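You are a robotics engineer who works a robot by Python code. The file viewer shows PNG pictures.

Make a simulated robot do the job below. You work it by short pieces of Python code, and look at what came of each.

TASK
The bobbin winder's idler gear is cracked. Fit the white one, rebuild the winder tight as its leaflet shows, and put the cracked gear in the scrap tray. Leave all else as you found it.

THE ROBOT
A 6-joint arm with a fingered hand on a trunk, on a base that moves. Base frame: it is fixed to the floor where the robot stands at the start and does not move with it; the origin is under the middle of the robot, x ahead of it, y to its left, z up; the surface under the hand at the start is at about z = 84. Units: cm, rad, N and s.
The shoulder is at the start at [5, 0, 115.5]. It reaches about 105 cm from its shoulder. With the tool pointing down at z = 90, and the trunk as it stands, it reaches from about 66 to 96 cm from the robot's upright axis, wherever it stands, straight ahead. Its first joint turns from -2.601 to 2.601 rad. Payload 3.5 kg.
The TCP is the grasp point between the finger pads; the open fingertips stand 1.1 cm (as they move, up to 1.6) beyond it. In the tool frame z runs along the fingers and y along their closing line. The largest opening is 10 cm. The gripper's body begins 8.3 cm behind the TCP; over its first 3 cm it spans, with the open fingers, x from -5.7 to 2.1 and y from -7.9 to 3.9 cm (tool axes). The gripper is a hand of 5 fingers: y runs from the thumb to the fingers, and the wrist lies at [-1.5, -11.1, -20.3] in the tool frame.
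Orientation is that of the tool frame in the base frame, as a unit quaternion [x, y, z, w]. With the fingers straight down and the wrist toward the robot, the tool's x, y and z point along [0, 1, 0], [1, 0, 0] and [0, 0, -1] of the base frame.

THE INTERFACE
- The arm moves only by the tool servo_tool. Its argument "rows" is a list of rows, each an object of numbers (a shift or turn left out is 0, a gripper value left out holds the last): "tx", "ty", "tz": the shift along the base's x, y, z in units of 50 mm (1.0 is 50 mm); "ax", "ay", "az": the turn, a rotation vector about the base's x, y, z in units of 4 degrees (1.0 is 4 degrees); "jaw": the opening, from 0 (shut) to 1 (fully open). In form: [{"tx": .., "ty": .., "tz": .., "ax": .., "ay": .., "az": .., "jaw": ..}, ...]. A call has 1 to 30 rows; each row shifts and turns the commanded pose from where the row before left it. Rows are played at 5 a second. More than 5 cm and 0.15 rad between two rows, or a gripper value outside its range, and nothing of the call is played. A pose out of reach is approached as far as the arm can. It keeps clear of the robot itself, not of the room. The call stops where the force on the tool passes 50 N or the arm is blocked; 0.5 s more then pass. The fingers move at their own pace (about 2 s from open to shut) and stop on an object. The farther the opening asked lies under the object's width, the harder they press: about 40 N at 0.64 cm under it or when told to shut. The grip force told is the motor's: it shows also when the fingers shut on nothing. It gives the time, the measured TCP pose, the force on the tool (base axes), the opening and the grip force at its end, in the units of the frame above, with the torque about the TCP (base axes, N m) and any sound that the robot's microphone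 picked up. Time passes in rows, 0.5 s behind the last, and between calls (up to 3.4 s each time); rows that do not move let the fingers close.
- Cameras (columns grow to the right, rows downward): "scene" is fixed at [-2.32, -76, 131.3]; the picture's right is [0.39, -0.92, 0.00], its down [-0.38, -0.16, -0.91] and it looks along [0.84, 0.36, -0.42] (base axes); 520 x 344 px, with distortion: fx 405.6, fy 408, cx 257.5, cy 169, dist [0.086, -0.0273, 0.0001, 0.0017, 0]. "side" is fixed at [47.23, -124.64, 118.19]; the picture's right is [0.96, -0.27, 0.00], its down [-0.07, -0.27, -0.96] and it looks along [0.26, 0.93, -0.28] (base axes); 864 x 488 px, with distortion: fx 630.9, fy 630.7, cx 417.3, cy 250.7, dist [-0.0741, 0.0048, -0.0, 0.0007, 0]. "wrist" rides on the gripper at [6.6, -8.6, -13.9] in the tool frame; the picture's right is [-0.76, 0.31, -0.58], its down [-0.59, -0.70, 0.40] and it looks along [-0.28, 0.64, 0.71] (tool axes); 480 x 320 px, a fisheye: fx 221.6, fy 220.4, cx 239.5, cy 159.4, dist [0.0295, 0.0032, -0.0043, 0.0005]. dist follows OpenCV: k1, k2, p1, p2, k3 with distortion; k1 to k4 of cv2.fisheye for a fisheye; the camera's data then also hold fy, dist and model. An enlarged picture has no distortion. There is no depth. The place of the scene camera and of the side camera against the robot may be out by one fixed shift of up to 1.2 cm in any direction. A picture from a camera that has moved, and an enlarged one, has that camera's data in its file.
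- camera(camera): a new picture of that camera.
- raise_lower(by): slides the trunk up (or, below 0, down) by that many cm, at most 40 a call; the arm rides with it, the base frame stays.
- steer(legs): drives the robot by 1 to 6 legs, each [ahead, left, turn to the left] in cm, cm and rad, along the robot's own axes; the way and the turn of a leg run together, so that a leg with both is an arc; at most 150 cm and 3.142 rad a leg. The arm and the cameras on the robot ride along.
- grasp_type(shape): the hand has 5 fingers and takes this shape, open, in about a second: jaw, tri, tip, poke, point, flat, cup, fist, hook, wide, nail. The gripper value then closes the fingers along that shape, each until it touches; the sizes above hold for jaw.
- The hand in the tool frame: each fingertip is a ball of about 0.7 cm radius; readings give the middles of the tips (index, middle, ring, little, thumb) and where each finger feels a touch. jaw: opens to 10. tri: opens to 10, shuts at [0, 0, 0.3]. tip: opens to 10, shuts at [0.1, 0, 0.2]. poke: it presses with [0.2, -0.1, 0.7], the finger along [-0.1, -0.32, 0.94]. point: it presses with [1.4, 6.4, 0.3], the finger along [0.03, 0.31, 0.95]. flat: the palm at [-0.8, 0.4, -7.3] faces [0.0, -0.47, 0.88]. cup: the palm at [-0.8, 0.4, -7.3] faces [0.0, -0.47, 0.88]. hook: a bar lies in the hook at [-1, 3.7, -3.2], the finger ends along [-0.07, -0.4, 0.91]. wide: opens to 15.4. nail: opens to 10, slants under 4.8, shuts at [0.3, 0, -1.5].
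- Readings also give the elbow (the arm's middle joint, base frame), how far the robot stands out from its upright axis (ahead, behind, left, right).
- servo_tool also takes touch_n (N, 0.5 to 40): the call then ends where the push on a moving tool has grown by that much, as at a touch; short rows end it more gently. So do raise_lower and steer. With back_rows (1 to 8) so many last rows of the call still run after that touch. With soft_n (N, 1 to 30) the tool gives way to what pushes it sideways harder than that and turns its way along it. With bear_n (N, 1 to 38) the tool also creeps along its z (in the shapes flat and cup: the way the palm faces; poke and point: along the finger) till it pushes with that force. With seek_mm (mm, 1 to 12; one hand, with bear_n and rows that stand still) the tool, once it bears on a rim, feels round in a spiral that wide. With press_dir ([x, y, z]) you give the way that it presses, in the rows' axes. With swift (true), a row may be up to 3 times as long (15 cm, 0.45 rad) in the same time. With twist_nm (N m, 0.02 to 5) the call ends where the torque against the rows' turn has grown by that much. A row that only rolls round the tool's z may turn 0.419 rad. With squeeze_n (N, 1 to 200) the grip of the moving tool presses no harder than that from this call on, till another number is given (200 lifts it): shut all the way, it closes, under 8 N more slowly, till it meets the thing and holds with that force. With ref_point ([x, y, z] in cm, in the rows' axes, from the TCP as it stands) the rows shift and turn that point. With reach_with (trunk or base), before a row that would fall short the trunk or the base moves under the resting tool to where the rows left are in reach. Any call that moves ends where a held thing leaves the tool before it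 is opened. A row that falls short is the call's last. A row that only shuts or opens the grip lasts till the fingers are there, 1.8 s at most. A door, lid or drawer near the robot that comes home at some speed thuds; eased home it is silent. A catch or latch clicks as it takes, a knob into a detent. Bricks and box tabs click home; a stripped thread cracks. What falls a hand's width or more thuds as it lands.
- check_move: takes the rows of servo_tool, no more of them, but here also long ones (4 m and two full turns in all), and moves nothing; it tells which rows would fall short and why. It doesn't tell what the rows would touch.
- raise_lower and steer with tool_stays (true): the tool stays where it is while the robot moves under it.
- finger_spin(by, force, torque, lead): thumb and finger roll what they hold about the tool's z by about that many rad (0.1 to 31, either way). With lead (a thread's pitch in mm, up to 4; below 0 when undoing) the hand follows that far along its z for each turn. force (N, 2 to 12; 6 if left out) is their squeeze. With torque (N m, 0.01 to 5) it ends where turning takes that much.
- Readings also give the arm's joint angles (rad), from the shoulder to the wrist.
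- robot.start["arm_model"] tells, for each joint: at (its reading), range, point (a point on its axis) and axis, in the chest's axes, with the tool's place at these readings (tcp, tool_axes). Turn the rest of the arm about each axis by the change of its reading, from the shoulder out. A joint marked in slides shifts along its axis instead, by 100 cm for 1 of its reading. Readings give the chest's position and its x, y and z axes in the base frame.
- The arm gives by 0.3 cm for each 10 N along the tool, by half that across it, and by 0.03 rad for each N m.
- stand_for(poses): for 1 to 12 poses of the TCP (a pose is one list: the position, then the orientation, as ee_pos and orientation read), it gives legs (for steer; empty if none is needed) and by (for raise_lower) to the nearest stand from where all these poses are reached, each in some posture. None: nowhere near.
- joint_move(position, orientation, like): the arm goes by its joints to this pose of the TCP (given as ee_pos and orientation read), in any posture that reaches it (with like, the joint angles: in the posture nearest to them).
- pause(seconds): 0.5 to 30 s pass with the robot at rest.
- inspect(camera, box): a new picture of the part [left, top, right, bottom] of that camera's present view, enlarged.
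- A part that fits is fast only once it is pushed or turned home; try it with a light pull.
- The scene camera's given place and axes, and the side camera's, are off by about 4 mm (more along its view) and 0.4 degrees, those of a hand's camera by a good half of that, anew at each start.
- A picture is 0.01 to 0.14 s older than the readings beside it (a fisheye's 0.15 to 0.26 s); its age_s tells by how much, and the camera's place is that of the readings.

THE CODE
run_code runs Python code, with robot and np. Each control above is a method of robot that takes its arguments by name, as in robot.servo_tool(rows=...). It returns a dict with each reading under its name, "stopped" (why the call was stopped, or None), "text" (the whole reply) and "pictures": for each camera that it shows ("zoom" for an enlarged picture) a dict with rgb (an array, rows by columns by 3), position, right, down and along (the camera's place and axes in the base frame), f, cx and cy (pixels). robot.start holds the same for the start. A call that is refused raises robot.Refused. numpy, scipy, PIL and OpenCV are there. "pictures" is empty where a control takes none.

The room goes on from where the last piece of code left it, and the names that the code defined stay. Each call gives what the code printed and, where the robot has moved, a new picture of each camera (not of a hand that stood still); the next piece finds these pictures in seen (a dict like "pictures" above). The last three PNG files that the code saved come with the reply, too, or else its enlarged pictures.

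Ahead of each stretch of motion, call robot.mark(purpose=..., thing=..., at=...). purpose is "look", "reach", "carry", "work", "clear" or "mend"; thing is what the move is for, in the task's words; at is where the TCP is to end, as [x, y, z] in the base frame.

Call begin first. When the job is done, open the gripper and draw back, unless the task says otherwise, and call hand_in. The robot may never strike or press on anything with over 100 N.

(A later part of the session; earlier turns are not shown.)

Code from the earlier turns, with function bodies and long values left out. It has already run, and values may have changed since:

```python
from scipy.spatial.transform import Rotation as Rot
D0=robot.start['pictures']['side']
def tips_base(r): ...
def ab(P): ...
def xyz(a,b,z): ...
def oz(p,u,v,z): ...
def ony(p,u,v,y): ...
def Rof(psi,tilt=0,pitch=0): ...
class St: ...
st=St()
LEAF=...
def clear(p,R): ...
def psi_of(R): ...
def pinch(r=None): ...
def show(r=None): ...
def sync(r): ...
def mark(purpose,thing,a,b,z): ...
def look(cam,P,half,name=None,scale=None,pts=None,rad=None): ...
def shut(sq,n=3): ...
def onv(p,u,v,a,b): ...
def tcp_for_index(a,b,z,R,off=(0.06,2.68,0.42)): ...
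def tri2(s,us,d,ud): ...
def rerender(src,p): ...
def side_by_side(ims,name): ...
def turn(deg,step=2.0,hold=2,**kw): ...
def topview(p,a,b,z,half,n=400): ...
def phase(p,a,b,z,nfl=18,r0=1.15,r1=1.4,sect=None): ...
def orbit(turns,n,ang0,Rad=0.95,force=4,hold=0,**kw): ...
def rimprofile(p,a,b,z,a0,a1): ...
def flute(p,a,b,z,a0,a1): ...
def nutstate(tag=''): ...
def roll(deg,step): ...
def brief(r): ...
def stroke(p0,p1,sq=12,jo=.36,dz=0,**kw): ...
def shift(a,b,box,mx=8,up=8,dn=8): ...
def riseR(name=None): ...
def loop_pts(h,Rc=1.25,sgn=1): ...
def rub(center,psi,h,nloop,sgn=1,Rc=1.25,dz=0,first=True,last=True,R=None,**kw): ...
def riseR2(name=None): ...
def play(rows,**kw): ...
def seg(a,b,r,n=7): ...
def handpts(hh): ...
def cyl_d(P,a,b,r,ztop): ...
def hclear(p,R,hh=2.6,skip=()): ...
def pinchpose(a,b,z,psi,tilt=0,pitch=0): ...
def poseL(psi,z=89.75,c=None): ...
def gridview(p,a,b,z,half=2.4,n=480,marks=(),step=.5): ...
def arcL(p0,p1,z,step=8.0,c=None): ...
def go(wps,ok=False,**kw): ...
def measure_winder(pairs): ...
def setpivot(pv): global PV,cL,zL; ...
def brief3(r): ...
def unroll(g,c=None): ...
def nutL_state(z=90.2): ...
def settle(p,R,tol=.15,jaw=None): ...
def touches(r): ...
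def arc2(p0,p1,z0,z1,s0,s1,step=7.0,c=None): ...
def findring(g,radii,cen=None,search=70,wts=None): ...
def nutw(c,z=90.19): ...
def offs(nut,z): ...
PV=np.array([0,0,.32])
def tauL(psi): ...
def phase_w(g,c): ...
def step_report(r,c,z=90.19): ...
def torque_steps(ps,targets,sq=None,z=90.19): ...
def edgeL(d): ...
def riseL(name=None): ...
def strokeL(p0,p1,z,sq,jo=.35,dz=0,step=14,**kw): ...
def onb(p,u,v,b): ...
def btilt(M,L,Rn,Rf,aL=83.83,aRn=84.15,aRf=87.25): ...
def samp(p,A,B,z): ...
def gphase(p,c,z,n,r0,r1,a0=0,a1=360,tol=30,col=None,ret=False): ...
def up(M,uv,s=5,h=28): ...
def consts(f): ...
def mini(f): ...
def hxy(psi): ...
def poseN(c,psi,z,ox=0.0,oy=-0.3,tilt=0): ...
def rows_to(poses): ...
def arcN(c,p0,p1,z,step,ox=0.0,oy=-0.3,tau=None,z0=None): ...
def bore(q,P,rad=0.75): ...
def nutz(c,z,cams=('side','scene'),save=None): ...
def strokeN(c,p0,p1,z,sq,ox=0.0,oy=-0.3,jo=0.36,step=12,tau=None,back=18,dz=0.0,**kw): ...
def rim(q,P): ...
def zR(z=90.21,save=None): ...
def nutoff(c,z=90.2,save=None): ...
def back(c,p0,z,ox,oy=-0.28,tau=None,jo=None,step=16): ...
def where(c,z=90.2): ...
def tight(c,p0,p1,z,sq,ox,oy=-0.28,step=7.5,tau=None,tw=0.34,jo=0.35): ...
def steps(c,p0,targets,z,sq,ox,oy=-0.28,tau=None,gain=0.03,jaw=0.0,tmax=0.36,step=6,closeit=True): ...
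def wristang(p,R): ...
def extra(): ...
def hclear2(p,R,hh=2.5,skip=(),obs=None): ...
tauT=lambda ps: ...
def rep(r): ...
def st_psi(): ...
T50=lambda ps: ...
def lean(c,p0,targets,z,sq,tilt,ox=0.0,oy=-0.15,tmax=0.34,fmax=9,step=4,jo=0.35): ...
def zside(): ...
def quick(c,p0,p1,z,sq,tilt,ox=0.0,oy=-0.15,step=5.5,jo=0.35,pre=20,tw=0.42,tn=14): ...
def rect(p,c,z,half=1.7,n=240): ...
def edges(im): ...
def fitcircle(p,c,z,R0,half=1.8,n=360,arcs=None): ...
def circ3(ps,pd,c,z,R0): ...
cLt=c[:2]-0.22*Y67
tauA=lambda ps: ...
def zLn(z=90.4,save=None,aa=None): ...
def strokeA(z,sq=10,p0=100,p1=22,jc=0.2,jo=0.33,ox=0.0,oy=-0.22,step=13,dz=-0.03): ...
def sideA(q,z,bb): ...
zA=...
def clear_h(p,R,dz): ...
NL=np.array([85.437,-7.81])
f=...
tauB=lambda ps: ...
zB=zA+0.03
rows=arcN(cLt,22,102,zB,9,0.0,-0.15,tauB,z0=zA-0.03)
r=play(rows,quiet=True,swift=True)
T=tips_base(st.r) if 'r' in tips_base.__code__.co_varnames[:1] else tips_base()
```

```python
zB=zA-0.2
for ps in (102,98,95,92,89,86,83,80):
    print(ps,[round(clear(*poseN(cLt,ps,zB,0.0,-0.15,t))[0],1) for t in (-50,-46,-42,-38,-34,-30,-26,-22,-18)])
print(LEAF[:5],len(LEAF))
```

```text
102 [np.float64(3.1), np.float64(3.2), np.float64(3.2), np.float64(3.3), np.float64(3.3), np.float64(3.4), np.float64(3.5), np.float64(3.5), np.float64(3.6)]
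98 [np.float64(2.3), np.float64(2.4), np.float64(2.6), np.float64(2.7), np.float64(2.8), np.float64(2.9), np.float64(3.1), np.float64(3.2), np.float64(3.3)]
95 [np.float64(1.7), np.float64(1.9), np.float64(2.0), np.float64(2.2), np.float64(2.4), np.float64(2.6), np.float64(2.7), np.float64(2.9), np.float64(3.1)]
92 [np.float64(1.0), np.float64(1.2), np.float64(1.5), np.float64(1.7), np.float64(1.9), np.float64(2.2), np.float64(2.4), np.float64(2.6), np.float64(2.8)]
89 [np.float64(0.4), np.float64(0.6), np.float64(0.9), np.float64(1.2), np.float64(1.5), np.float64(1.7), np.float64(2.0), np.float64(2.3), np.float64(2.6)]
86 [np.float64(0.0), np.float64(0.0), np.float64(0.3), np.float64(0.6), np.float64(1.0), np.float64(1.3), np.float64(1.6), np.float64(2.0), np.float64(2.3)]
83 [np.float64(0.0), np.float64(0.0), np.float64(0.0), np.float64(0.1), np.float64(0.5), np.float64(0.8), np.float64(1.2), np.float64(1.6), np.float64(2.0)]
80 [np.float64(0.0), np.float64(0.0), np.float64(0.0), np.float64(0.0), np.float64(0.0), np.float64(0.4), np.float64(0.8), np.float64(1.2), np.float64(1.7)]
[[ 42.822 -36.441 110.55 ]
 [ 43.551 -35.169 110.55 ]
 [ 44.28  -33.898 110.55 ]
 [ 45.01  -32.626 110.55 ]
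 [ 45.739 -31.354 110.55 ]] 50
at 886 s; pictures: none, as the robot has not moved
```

```python
def rows_to(poses,mc=1.35):
    rows=[];p,R=st.p,st.R
    for q,Q in poses:
        d=(q-p)/5; a_=np.degrees((Q*R.inv()).as_rotvec())/4; p,R=q,Q
        rows.append(dict(tx=float(d[0]),ty=float(d[1]),tz=float(d[2]),ax=float(a_[0]),ay=float(a_[1]),az=float(a_[2])))
        cc,L=clear(q,Q); assert cc>mc and 48.3<L<80.9,(cc,L)
    return rows
tauC=lambda ps: float(np.interp(ps,[86,89,92,95,102],[-28,-35,-42,-46,-46]))
r=play(rows_to([poseN(cLt,102,zB,0.0,-0.15,-46)]),quiet=True); rep(r)
Tt=tips_base(r); print((ab(Tt[0])+ab(Tt[4]))/2)
r=quick(cLt,102,89,zB,32,tauC,ox=0.0,oy=-0.15,step=4.4,jo=0.33,pre=20,tw=0.40,tn=10)
look('scene',(NL[0],NL[1]-1,89.9),5,'a.png'); look('side',(NL[0],NL[1],89.9),4,'b.png'); look('wrist',(NL[0],NL[1],89.9),3.5,'c.png',scale=1.6);
```

```text
t 886 psi 102 Tz -0.02 F(X,Y,z) -0.0 0.6 0.1 grip 0 idx [-0.01, 2.4, 0.38] th [-0.01, -2.4, 0.26] z 89.75 
[85.512 -8.045 89.532]
t 888 psi 102 Tz 0.01 F(X,Y,z) -0.0 -0.2 0.2 grip 14 idx [-0.02, 1.88, 0.4] th [0.0, -2.0, 0.3] z 89.68 
Traceback (most recent call last):
  File "code194", line 12, in <module>
    r=quick(cLt,102,89,zB,32,tauC,ox=0.0,oy=-0.15,step=4.4,jo=0.33,pre=20,tw=0.40,tn=10)
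  File "code168", line 5, in quick
    r=play(arcN(c,p0,p1,z,step,ox,oy,tau),quiet=True,squeeze_n=sq,twist_nm=tw,touch_n=tn); f=rep(r)
  File "code54", line 11, in play
    return _play(out,**kw)
  File "code24", line 4, in play
    r=robot.servo_tool(rows=rows,**kw); st.r=r
Refused: row 3 steps farther than a row can; nothing moved
at 888 s; pictures: scene, wrist, side
```

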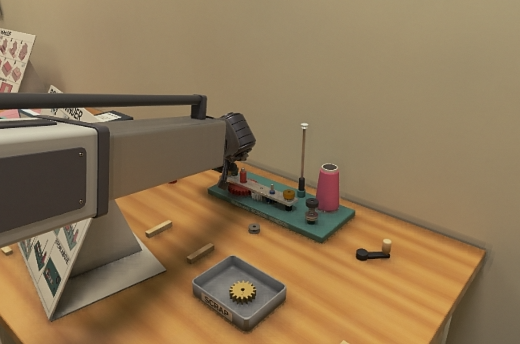

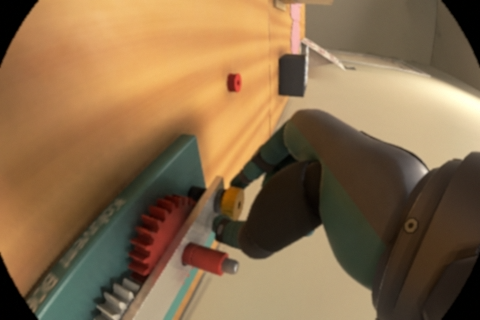

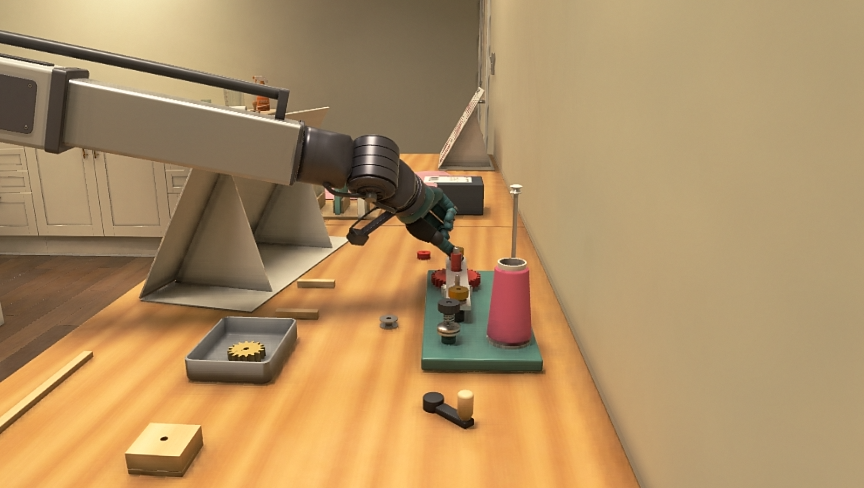

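```python
def arcS(c,p0,p1,z,ox,oy,tau,maxdeg=6.0,z0=None):
    z0=z if z0 is None else z0
    ps=np.linspace(p0,p1,200); Rs=[Rof(x,tau(x)) for x in ps]
    s=np.r_[0,np.cumsum([np.degrees((Rs[i+1]*Rs[i].inv()).magnitude()) for i in range(199)])]
    n=max(1,int(np.ceil(s[-1]/maxdeg))); pp=np.interp(np.linspace(0,s[-1],n+1)[1:],s,ps)
    return rows_to([poseN(c,x,zz,ox,oy,tau(x)) for x,zz in zip(pp,np.linspace(z0,z,n+1)[1:])])
Tt=tips_base(st.r); print(ab(Tt[0]),ab(Tt[4]))
s=look('scene',(NL[0],NL[1]-1,89.9),4,'a.png',pts=[Tt[0],Tt[4]],rad=0.7); d=look('side',(NL[0],NL[1],89.9),4,'b.png',pts=[Tt[0],Tt[4]],rad=0.7); w=look('wrist',(NL[0],NL[1],89.9),3.5,'c.png',scale=1.6)
```

```text
[85.036 -6.116 89.403] [85.75  -9.931 89.48 ]
at 888 s; pictures: a.png, b.png, c.png
```

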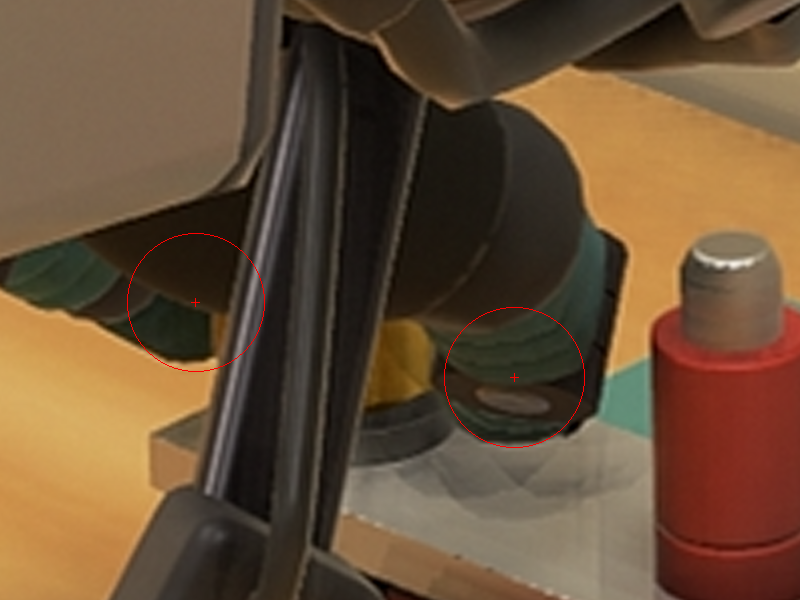

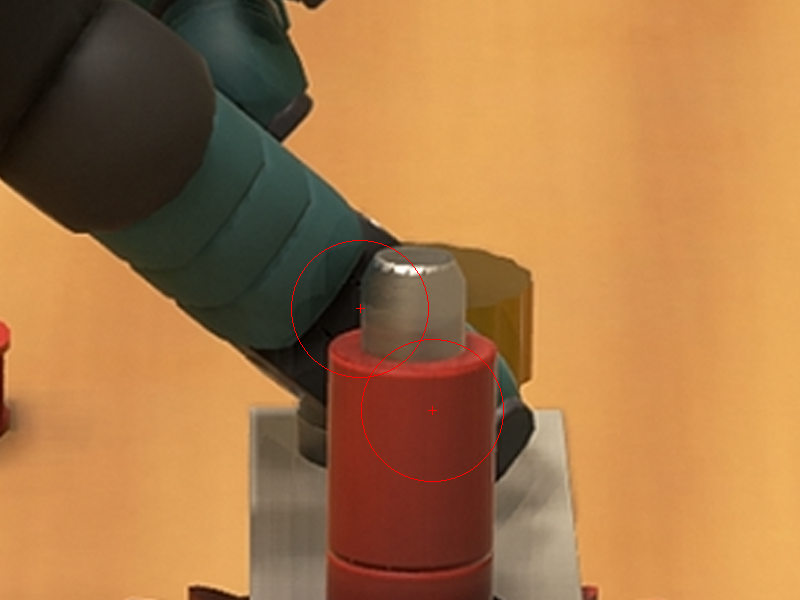

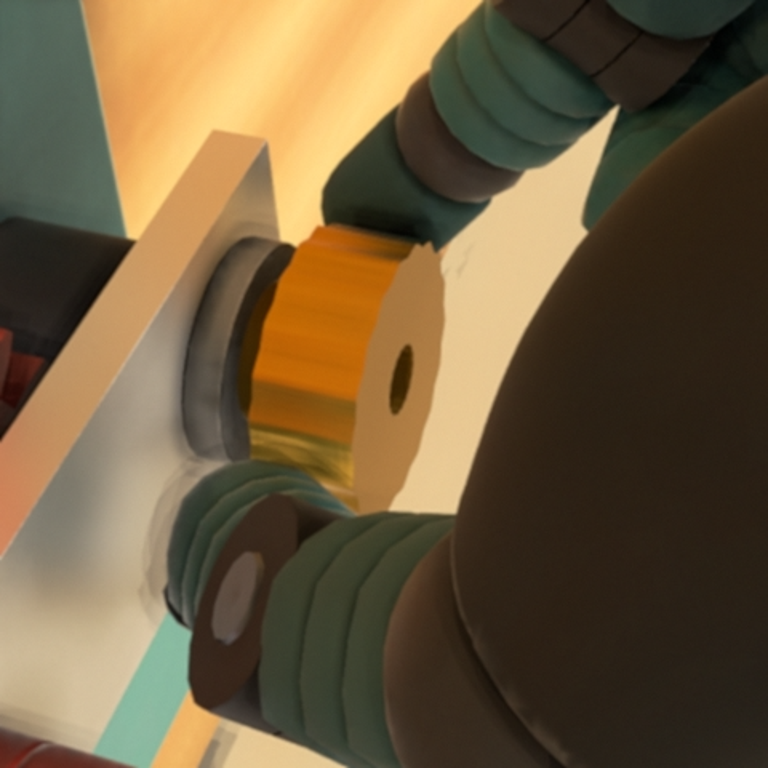

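```python
r=play(arcS(cLt,102,89,zB,0.0,-0.15,tauC,6.0),quiet=True,squeeze_n=32,twist_nm=0.40,touch_n=10); rep(r)
r2=play([dict(jaw=0.32)],quiet=True); rep(r2)
look('scene',(NL[0],NL[1]-1,89.9),4,'a.png'); look('side',(NL[0],NL[1],89.9),4,'b.png'); look('wrist',(NL[0],NL[1],89.9),3.5,'c.png',scale=1.6);
```

```text
t 889 psi 89 Tz 0.10 F(X,Y,z) 6.6 -0.3 -2.6 grip 32 idx [0.15, 1.47, 0.32] th [0.05, -1.63, 0.16] z 89.70 
t 891 psi 90 Tz 0.01 F(X,Y,z) 1.6 -0.3 -0.3 grip 0 idx [0.02, 2.29, 0.35] th [0.01, -2.42, 0.32] z 90.21
at 891 s; pictures: scene, wrist, side, a.png, b.png, c.png
```

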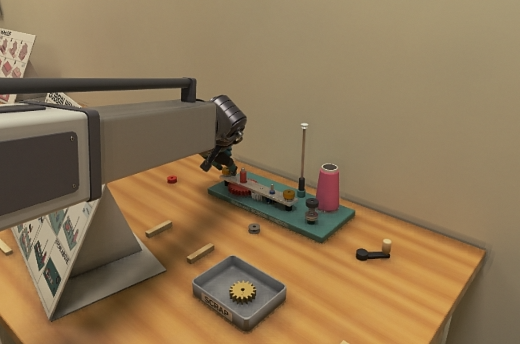

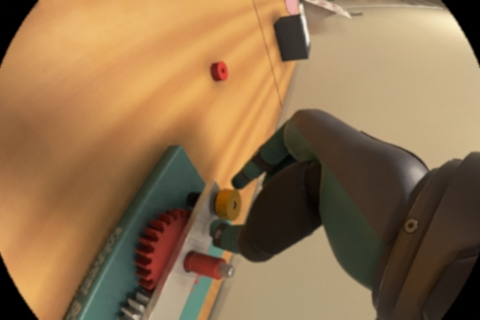

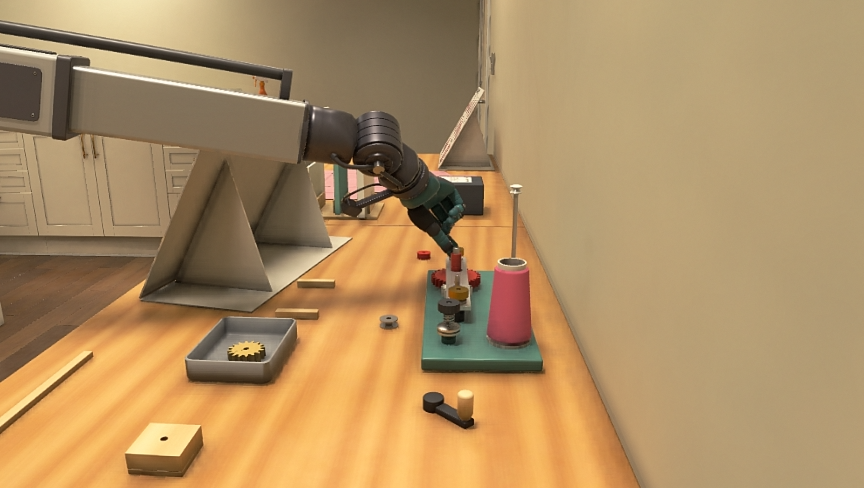

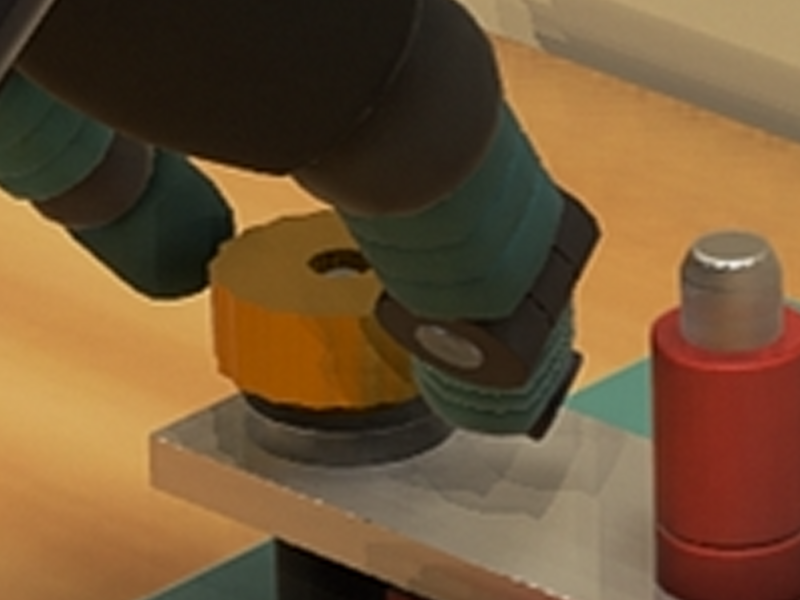

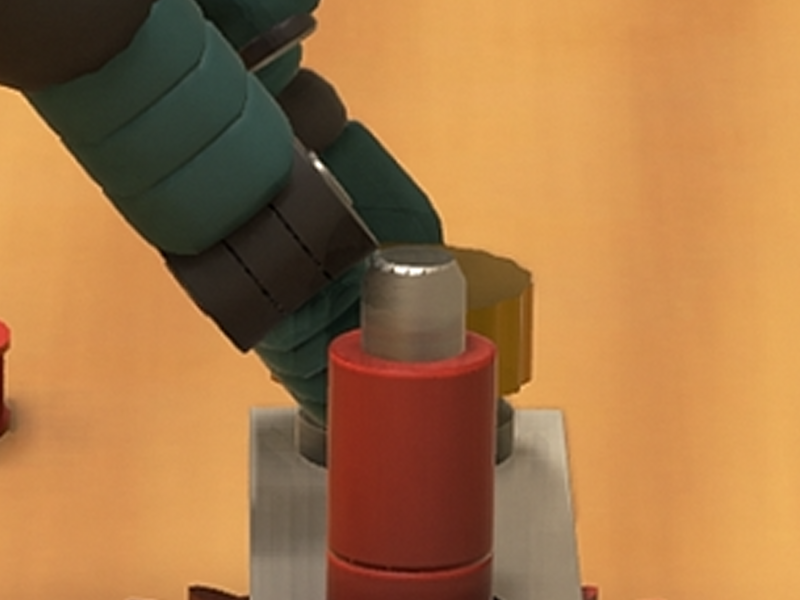

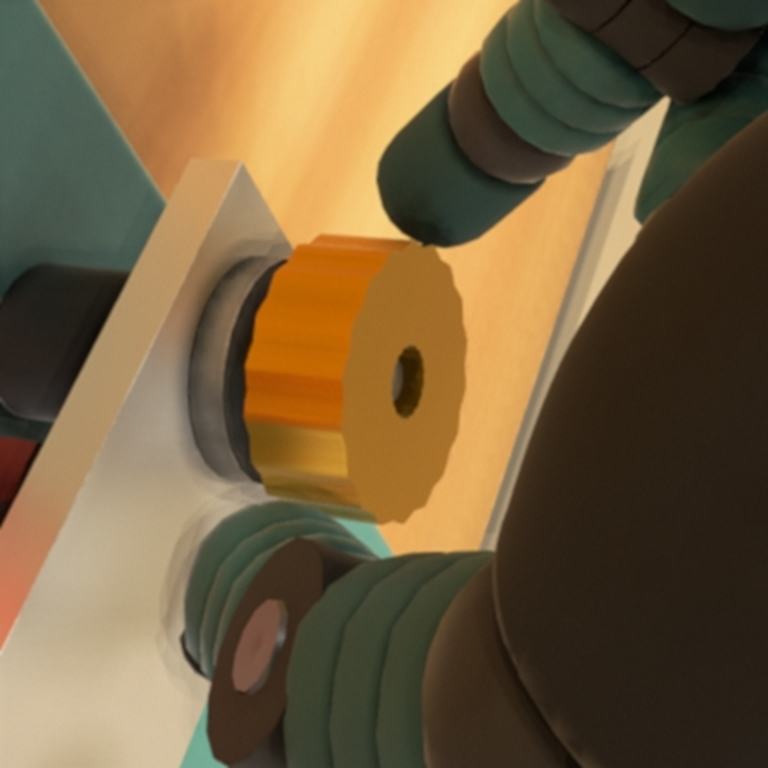

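```python
print(st.r['text'])
print(ab(np.array(st.r['ee_pos'])),ab(st.p),np.degrees((Rot.from_quat(st.r['orientation'])*st.R.inv()).as_rotvec()))
s=robot.camera(camera='scene')['pictures']['scene']; d=robot.camera(camera='side')['pictures']['side']
a=look('side',(52,-21,108),16,'a.png'); b=look('scene',(52,-21,108),14,'b.png')
side_by_side([D0['rgb'][100:330,100:400],d['rgb'][100:330,100:400]],'c.png')
```

```text
time: 891.4
ee_pos: [78.06, -34.55, 90.21]
orientation: [0.157, 0.942, -0.052, 0.292]
force: [0.8, -0.4, -0.2]
mean force: [-1.56, 0.25, -0.26]
wrist_torque: [0.0, 0.02, 0.01]
finger_gap: 2.79
grip_force: 0.0
shape: tip
fingertips: [[0.02, 2.29, 0.35], [-0.96, -1.24, -3.22], [-2.35, -1.68, -4.07], [-3.29, -1.59, -4.93], [0.01, -2.42, 0.32]]
joint angles: [-0.342, 1.381, 0.0, 0.253, 0.672, -0.745, -1.808]
elbow: [54.7, -41.61, 109.82]
joints allow a turn about the tool's z of: [0.698, -1.047]
trunk travel left (down, up): [-71.2, -0.2]
robot x, y, heading: [-11.94, -39.63, -0.352]
stands out: [85.3, 33.0, 39.5, 31.2]
chest position: [-12.0, -39.3, 121.7]
chest axes: [[0.9394, -0.3428, 0.0004], [0.3428, 0.9394, -0.0012], [0.0001, 0.0013, 1.0]]
stops so far: 1
[85.    -7.881 90.21 ] [85.313 -7.934 89.497] [-0.168  0.572  0.536]
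at 891 s; pictures: a.png, b.png, c.png
```

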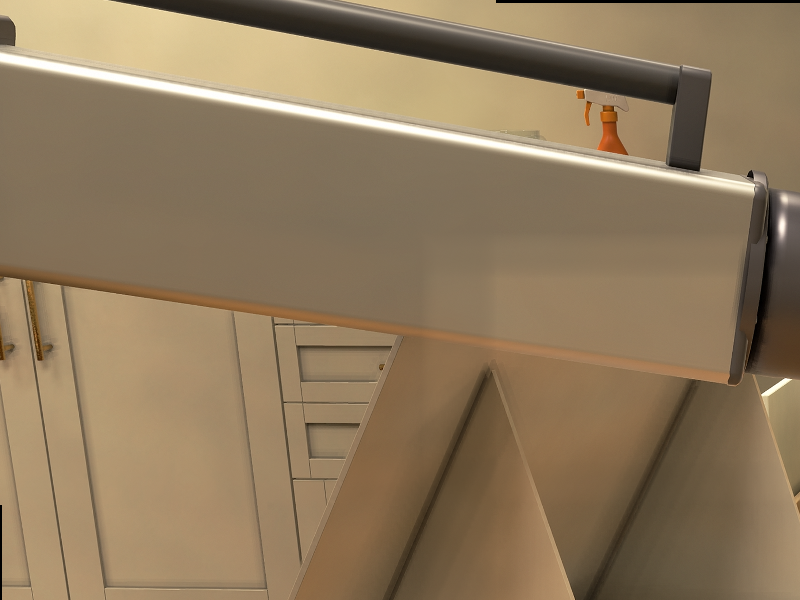

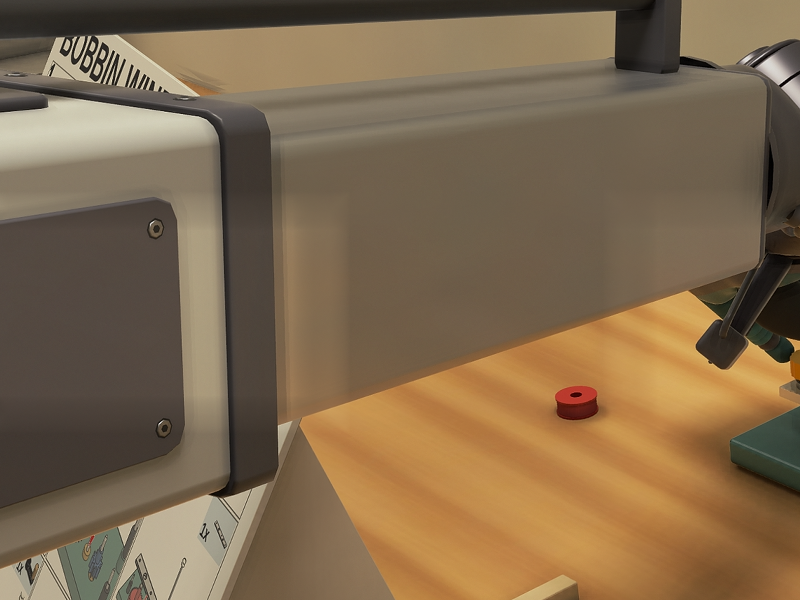

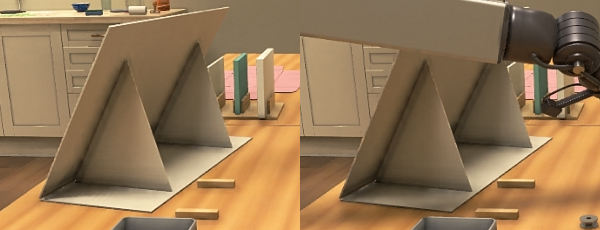

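```python
w_before=w
w_now=look('wrist',(NL[0],NL[1],89.9),3.5,scale=1.6)
def nutc_w(wp,u,v,z=90.2): return oz(wp,u,v,z)[:2]
cb=nutc_w(w_before,401,379); cn=nutc_w(w_now,408,381); print(cb,cn)
g1=topview(w_before,cb[0],cb[1],90.2,1.7,500); g2=topview(w_now,cn[0],cn[1],90.2,1.7,500)
side_by_side([g1,g2],'a.png')
```

```text
[85.118 -8.225] [85.225 -8.065]
at 891 s; pictures: a.png
```

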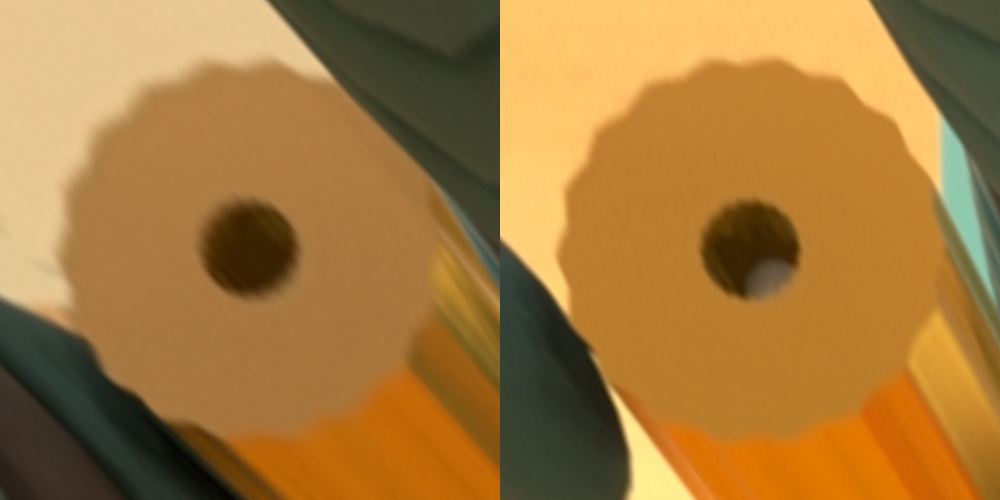

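```python
print('model at the touch pose',hclear2(*poseN(NL,102,89.85,-0.07,0.05,-46),2.4,skip=('studL',))[0])
for t in (-46,-52,-58,-64):
    o=[]
    for ps in (102,106,110,114,118):
        p,R=poseN(NL,ps,89.62,0.0,-0.08,t); o.append((ps,hclear2(p,R,2.1,skip=('studL',))[0][0]))
    lo=[(ps,round(clear(*poseN(NL,ps,89.62,0,-0.08,t))[0],1)) for ps in (88,90,92,94)]
    p,R=poseN(NL,110,89.62,0,-0.08,t)
    print(t,o,lo,'low',hclear2(p,R,2.1)[1],'wrist',round(wristang(p,R)[0]),'L',round(clear(p,R)[1],1))
print(robot.start['arm_model'])
```

```text
model at the touch pose (0.25, 'stub', (np.float64(0.0), np.float64(-3.2), np.float64(-1.5)))
-46 [(102, 0.53), (106, 0.35), (110, 0.2), (114, 0.04), (118, -0.19)] [(88, np.float64(0.2)), (90, np.float64(0.7)), (92, np.float64(1.1)), (94, np.float64(1.5))] low 88.8 wrist 51 L 74.3
-52 [(102, 0.57), (106, 0.36), (110, 0.17), (114, 0.01), (118, -0.17)] [(88, np.float64(0.0)), (90, np.float64(0.3)), (92, np.float64(0.8)), (94, np.float64(1.2))] low 88.8 wrist 48 L 73.2
-58 [(102, 0.63), (106, 0.4), (110, 0.19), (114, -0.07), (118, -0.32)] [(88, np.float64(0.0)), (90, np.float64(0.0)), (92, np.float64(0.5)), (94, np.float64(1.0))] low 88.8 wrist 45 L 72.4
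-64 [(102, 0.7), (106, 0.45), (110, 0.22), (114, -0.05), (118, -0.35)] [(88, np.float64(0.0)), (90, np.float64(0.1)), (92, np.float64(0.6)), (94, np.float64(1.1))] low 87.3 wrist 43 L 71.7
{'at': [-0.14626, 1.90869, 0.0, 0.13579, -0.09198, -1.2692, 0.14434], 'range': [[-2.56563, 2.56563], [0.66323, 2.40855], [0.0, 0.0], [0.0, 0.33161], [-2.86234, 2.86234], [-2.00713, 2.00713], [-3.00197, 3.00197]], 'point': [[5.06, -0.09, -12.97], [5.06, -0.1, 0.03], [38.67, 4.84, 11.95], [53.22, 6.98, 17.1], [53.22, 6.98, 17.1], [62.56, 8.35, 20.41], [66.47, 8.35, 15.22]], 'axis': [[-0.0006, 0.0008, -1.0], [0.1457, -0.9893, -0.0009], [0.0, 0.0, 0.0], [0.9336, 0.1372, 0.3311], [0.9336, 0.1372, 0.3311], [0.115, -0.9897, 0.0857], [0.6014, 0.0007, -0.7989]], 'slides': [False, False, False, True, False, False, False], 'tcp': [73.67, 9.87, 0.12], 'tool_axes': [[-0.0001, 1.0, 0.0008], [1.0, 0.0001, -0.0005], [-0.0005, 0.0008, -1.0]]}
at 891 s; pictures: none, as the robot has not moved
```

```python
st.p=np.array(st.r['ee_pos'],float)+xyz(0.05,0,-0.1)
cT=np.array([85.41,-8.00]); zT=89.48; TT=-42
for ps in (88,89,90,91): print(ps,clear(*poseN(cT,ps,zT,0,0,TT)))
p1,R1=poseN(cT,110,zT,0,0,TT)
poses=[poseN(cT,96,zT+0.25,-0.1,0,-39),poseN(cT,102,zT+0.05,0,0,-42),poseN(cT,107,zT,0,0,TT),(p1,R1)]
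rows=rows_to(poses); rows[0]['jaw']=0.275
r=play(rows,quiet=True,touch_n=6); rep(r)
Tt=tips_base(st.r); print(ab(Tt[0]),ab(Tt[4]),(ab(Tt[0])+ab(Tt[4]))/2)
s=look('scene',(NL[0],NL[1]-1,89.9),4,'a.png',pts=[Tt[0],Tt[4]],rad=0.7); d=look('side',(NL[0],NL[1],89.9),4,'b.png',pts=[Tt[0],Tt[4]],rad=0.7); w=look('wrist',(NL[0],NL[1]-0.7,89.9),4,'c.png',scale=1.6)
```

```text
88 (np.float64(0.712271018343916), np.float64(71.7234334263911))
89 (np.float64(0.9088338369839875), np.float64(71.82610464345859))
90 (np.float64(1.10337096981356), np.float64(71.93447610757168))
91 (np.float64(1.2957865355769709), np.float64(72.04848916280584))
t 894 psi 110 Tz -0.06 F(X,Y,z) 0.8 0.7 1.8 grip 0 idx [-0.06, 2.14, 0.39] th [-0.07, -2.09, 0.31] z 89.48 
[84.95  -5.908 89.222] [86.352 -9.898 89.301] [85.651 -7.903 89.261]
at 894 s; pictures: scene, wrist, side, a.png, b.png, c.png
```

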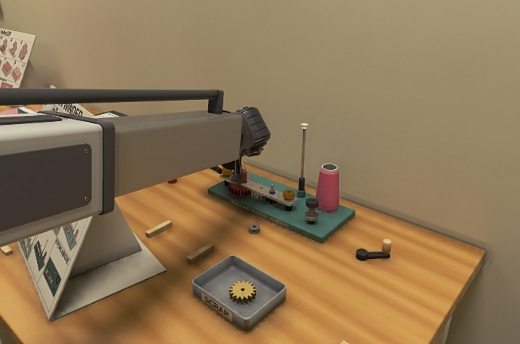

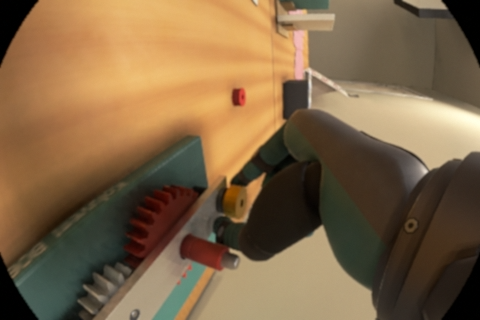

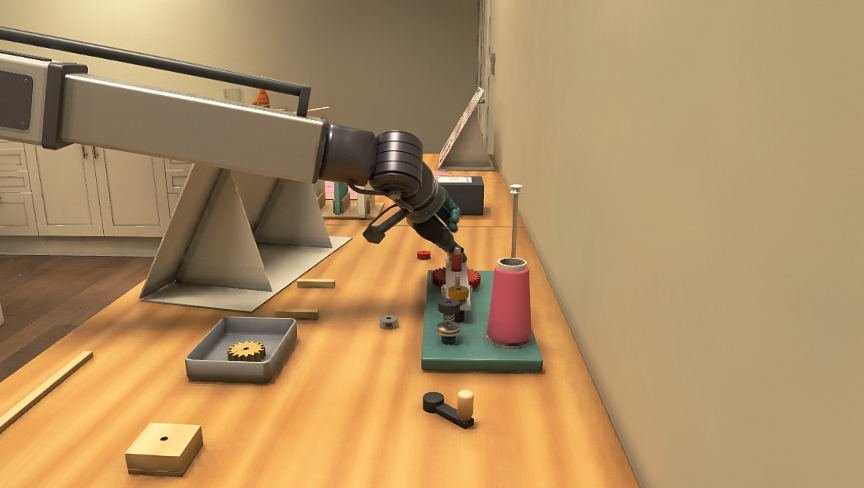

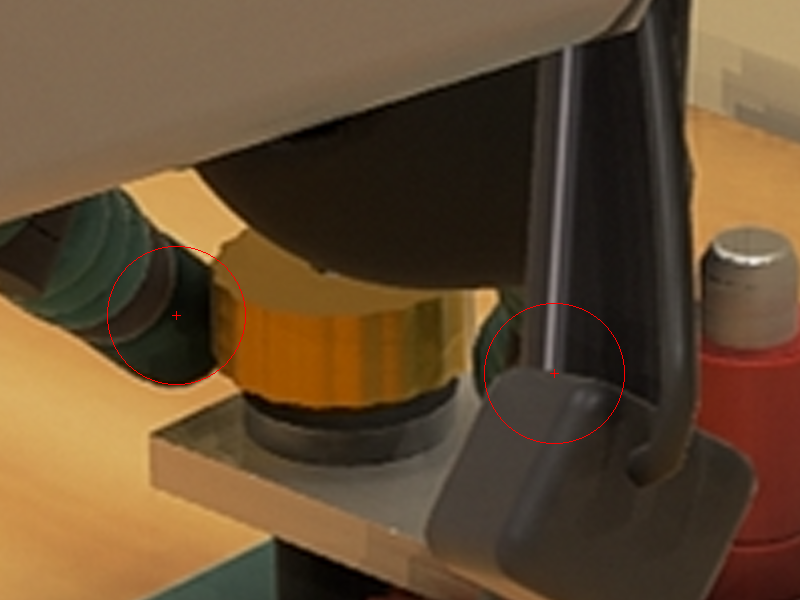

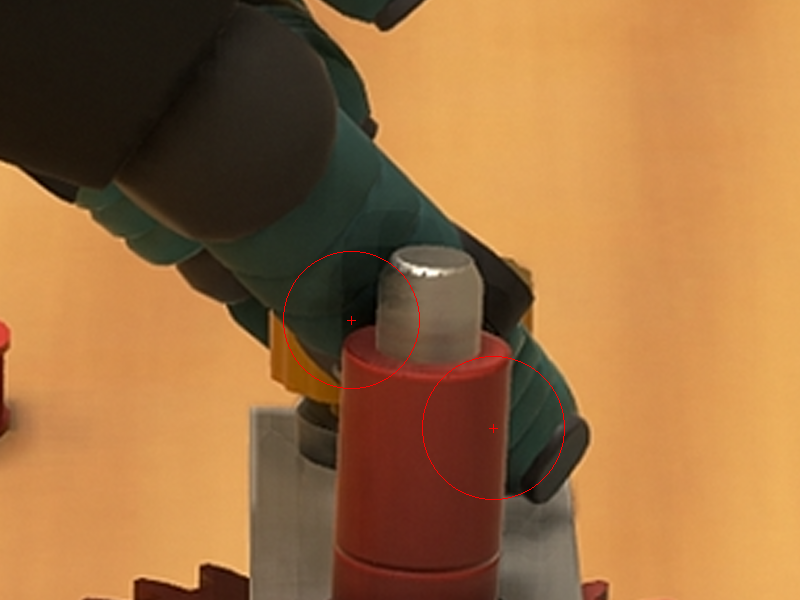

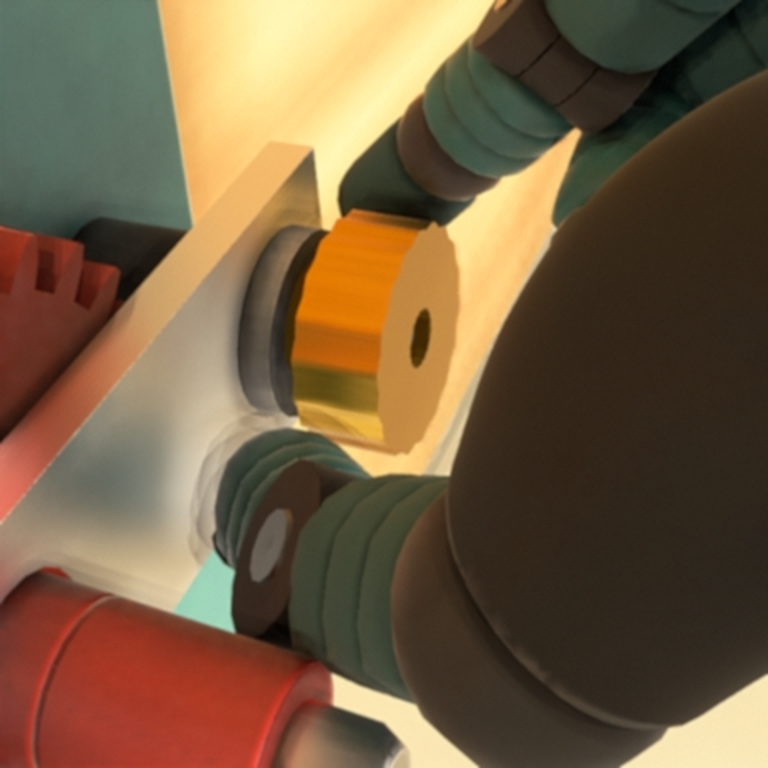

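```python
def centre(r=None):
    Tt=tips_base(r or st.r); return (ab(Tt[0])+ab(Tt[4]))/2
def shiftrow(da,db,dz,**kw):
    d=xyz(da,db,dz)/5; return dict(tx=float(d[0]),ty=float(d[1]),tz=float(d[2]),**kw)
def flutes(z=90.2):
    q=look('side',(NL[0],NL[1],89.8),2.6); s_=look('scene',(NL[0],NL[1],89.8),2.6); return q,s_
def fast(p1,n,sq,tw,bias=0.25,down=0.08,tilt=None):
    tilt=TT if tilt is None else tilt
    p0=psi_of(st.R); c0=ab(st.p+st.R.apply(PV)); X,Y=hxy((p0+p1)/2)
    poses=[]
    for f in np.linspace(0,1,n+1)[1:]:
        c=c0[:2]+bias*f*X; poses.append(pinchpose(c[0],c[1],c0[2]-down*f,p0+(p1-p0)*f,tilt))
    r=play(rows_to(poses,0.85),quiet=True,swift=True,twist_nm=tw,squeeze_n=sq); rep(r)
    return r
F0=flutes()
r=play([shiftrow(-0.27,-0.08,0.28)],quiet=True); rep(r); c=centre(); print(c)
assert abs(c[0]-85.40)<0.16 and abs(c[2]-89.5)<0.17
r=play([dict(jaw=0.0),dict(tx=0.0),dict(tx=0.0)],quiet=True,squeeze_n=30); f=rep(r); print(centre())
if abs(f[0])<5:
    r=fast(89,2,30,0.26); print(r['text'][:300])
r2=play([dict(jaw=0.29)],quiet=True); rep(r2); print(centre())
F1=flutes()
side_by_side([F0[0]['rgb'],F1[0]['rgb']],'a.png'); side_by_side([F0[1]['rgb'],F1[1]['rgb']],'b.png')
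w_now=look('wrist',(NL[0],NL[1],89.9),3.5,'c.png',scale=1.6)
```

```text
t 895 psi 110 Tz -0.01 F(X,Y,z) -0.4 0.6 1.0 grip 0 idx [0.06, 2.13, 0.46] th [0.22, -2.22, 0.22] z 89.60 
[85.329 -8.227 89.253]
Traceback (most recent call last):
  File "code204", line 18, in <module>
    assert abs(c[0]-85.40)<0.16 and abs(c[2]-89.5)<0.17
           ^^^^^^^^^^^^^^^^^^^^^^^^^^^^^^^^^^^^^^^^^^^^
AssertionError
at 895 s; pictures: scene, wrist, side, 1242_zoom.png, 1243_zoom.png
```

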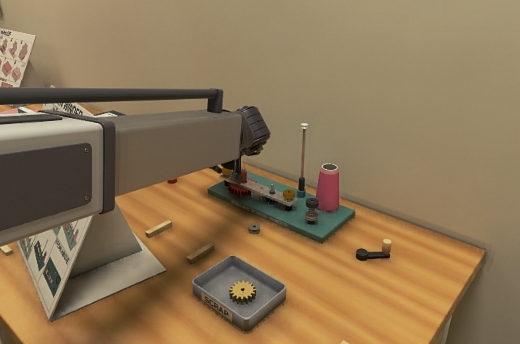

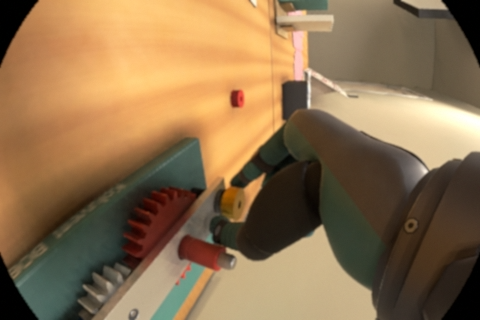

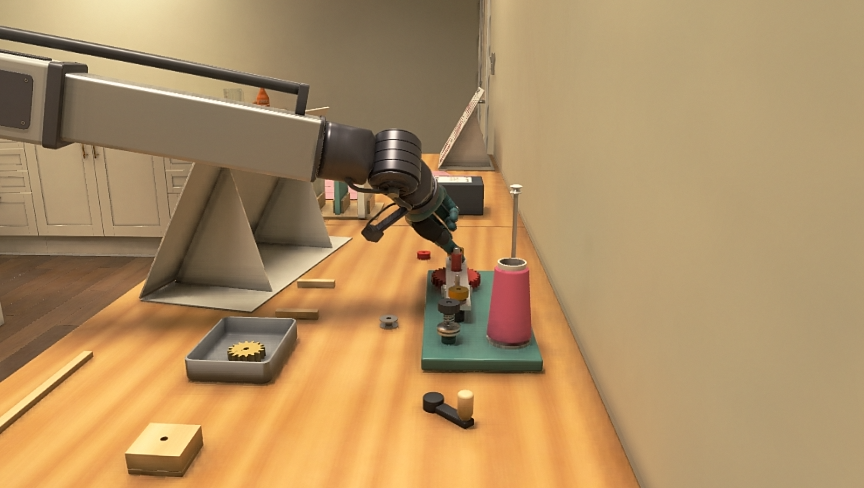

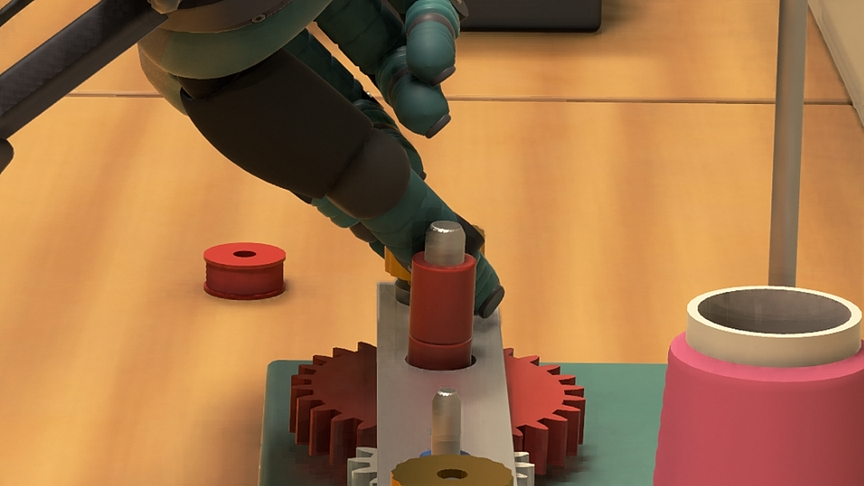

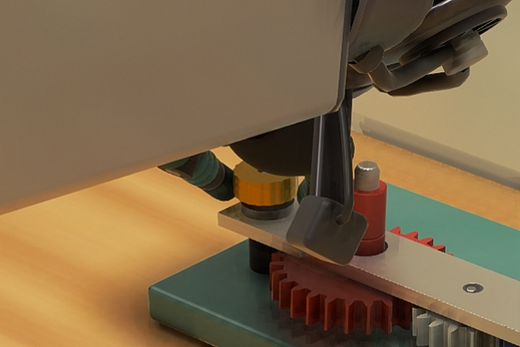

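```python
Tt=tips_base(st.r); print(ab(Tt[0]),ab(Tt[4]),ab(np.array(st.r['ee_pos'])),ab(st.p)); print(st.r['text'])
s=look('scene',(NL[0],NL[1]-1,89.9),4,'a.png',pts=[Tt[0],Tt[4]],rad=0.7); d=look('side',(NL[0],NL[1],89.9),4,'b.png',pts=[Tt[0],Tt[4]],rad=0.7); w=look('wrist',(NL[0],NL[1]-0.7,89.9),4,'c.png',scale=1.6)
```

```text
[84.717 -6.135 89.21 ] [ 85.941 -10.318  89.296] [85.2   -8.225 89.6  ] [84.94  -8.181 90.01 ]
time: 895.3
ee_pos: [78.14, -34.94, 89.6]
orientation: [-0.012, 0.935, 0.003, 0.355]
force: [0.4, 0.6, 1.0]
wrist_torque: [-0.02, -0.03, -0.01]
finger_gap: 2.59
grip_force: 0.1
shape: tip
fingertips: [[0.06, 2.13, 0.46], [-0.96, -1.24, -3.22], [-2.35, -1.68, -4.07], [-3.38, -1.59, -4.91], [0.22, -2.22, 0.22]]
touch: [-, -, -, -, [0.22, -4.29, -1.91]]
joint angles: [-0.279, 1.36, 0.0, 0.271, 0.927, -0.946, -2.33]
elbow: [56.25, -45.49, 107.91]
joints allow a turn about the tool's z of: [1.222, -1.396]
trunk travel left (down, up): [-71.2, -0.2]
robot x, y, heading: [-11.93, -39.63, -0.352]
stands out: [85.2, 33.0, 38.9, 31.2]
chest position: [-12.0, -39.29, 121.7]
chest axes: [[0.9394, -0.3429, 0.0004], [0.3429, 0.9394, -0.0013], [0.0001, 0.0014, 1.0]]
stops so far: 1
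at 895 s; pictures: a.png, b.png, c.png
```

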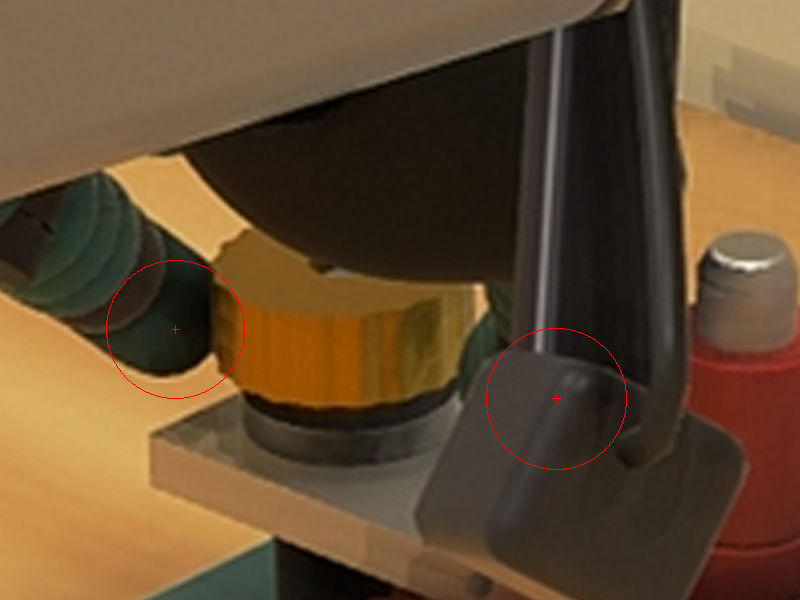

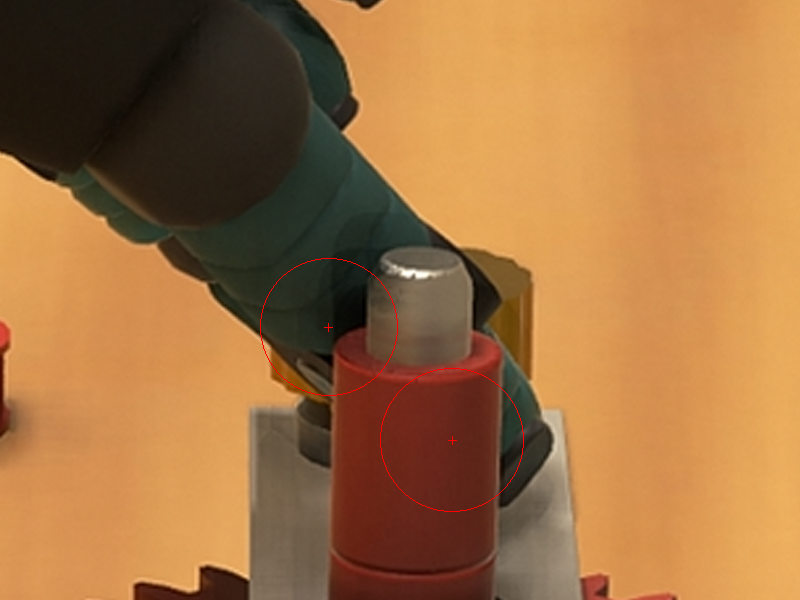

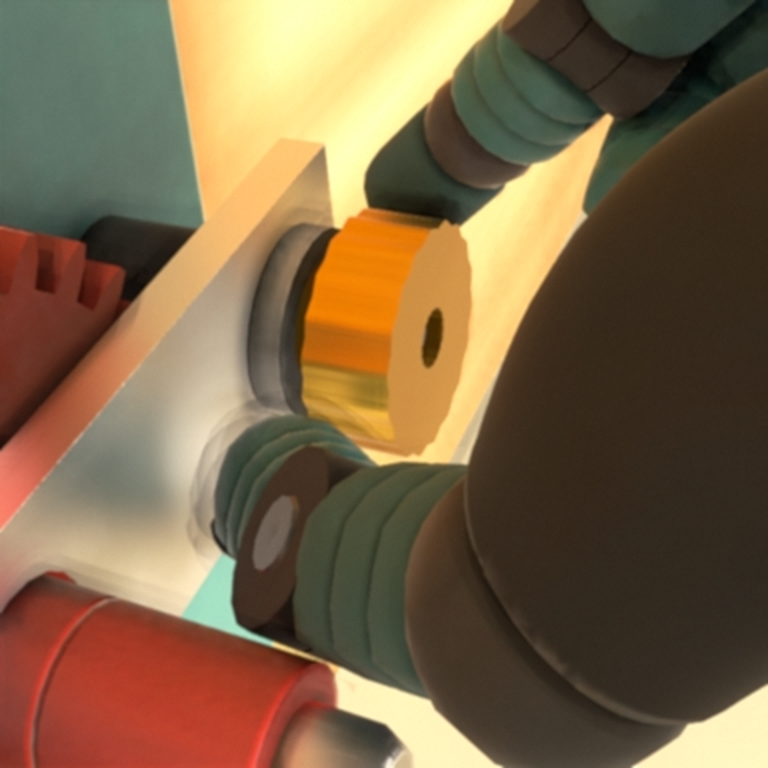

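```python
st.p=st.p+xyz(0.26,-0.05,-0.55)
w_before=w
r=play([dict(jaw=0.0),dict(tx=0.0),dict(tx=0.0)],quiet=True,squeeze_n=30); f=rep(r); print(centre())
if abs(f[0])<5:
    r=fast(89,2,30,0.26); print(r['text'][:330]); print(centre())
r2=play([dict(jaw=0.29)],quiet=True); rep(r2); print(centre(),ab(st.p+st.R.apply(PV)))
F1=flutes()
side_by_side([F0[0]['rgb'],F1[0]['rgb']],'a.png'); side_by_side([F0[1]['rgb'],F1[1]['rgb']],'b.png')
w_now=look('wrist',(NL[0],NL[1],89.9),3.5,'c.png',scale=1.6)
```

```text
t 897 psi 110 Tz 0.08 F(X,Y,z) 0.3 -0.1 0.3 grip 30 idx [0.04, 1.66, 0.24] th [-0.02, -1.57, 0.17] z 89.57 
[85.34 -8.18 89.41]
t 898 psi 90 Tz 0.13 F(X,Y,z) 5.6 1.8 0.1 grip 30 idx [0.11, 1.43, 0.32] th [0.25, -1.31, 0.17] z 89.66 
time: 897.9
ee_pos: [77.53, -34.67, 89.66]
orientation: [0.153, 0.923, -0.061, 0.347]
force: [-4.7, 3.6, 0.1]
wrist_torque: [0.04, 0.01, 0.13]
finger_gap: 2.03
grip_force: 30.2
shape: tip
fingertips: [[0.11, 1.43, 0.32], [-0.78, -1.49, -4.9], [-2.32, -1.94, -5.51], [-3.22, -1.71, -6.21], [0.25, -1.31, 0.17]]
touch: [[0.01, 1.19,
[84.562 -8.105 89.357]
t 901 psi 89 Tz -0.03 F(X,Y,z) 2.1 -0.1 -1.0 grip 0 idx [-0.01, 2.07, 0.4] th [0.04, -2.16, 0.24] z 90.26 
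[84.731 -8.173 90.01 ] [85.145 -8.22  89.122]
at 901 s; pictures: scene, wrist, side, a.png, b.png, c.png
```

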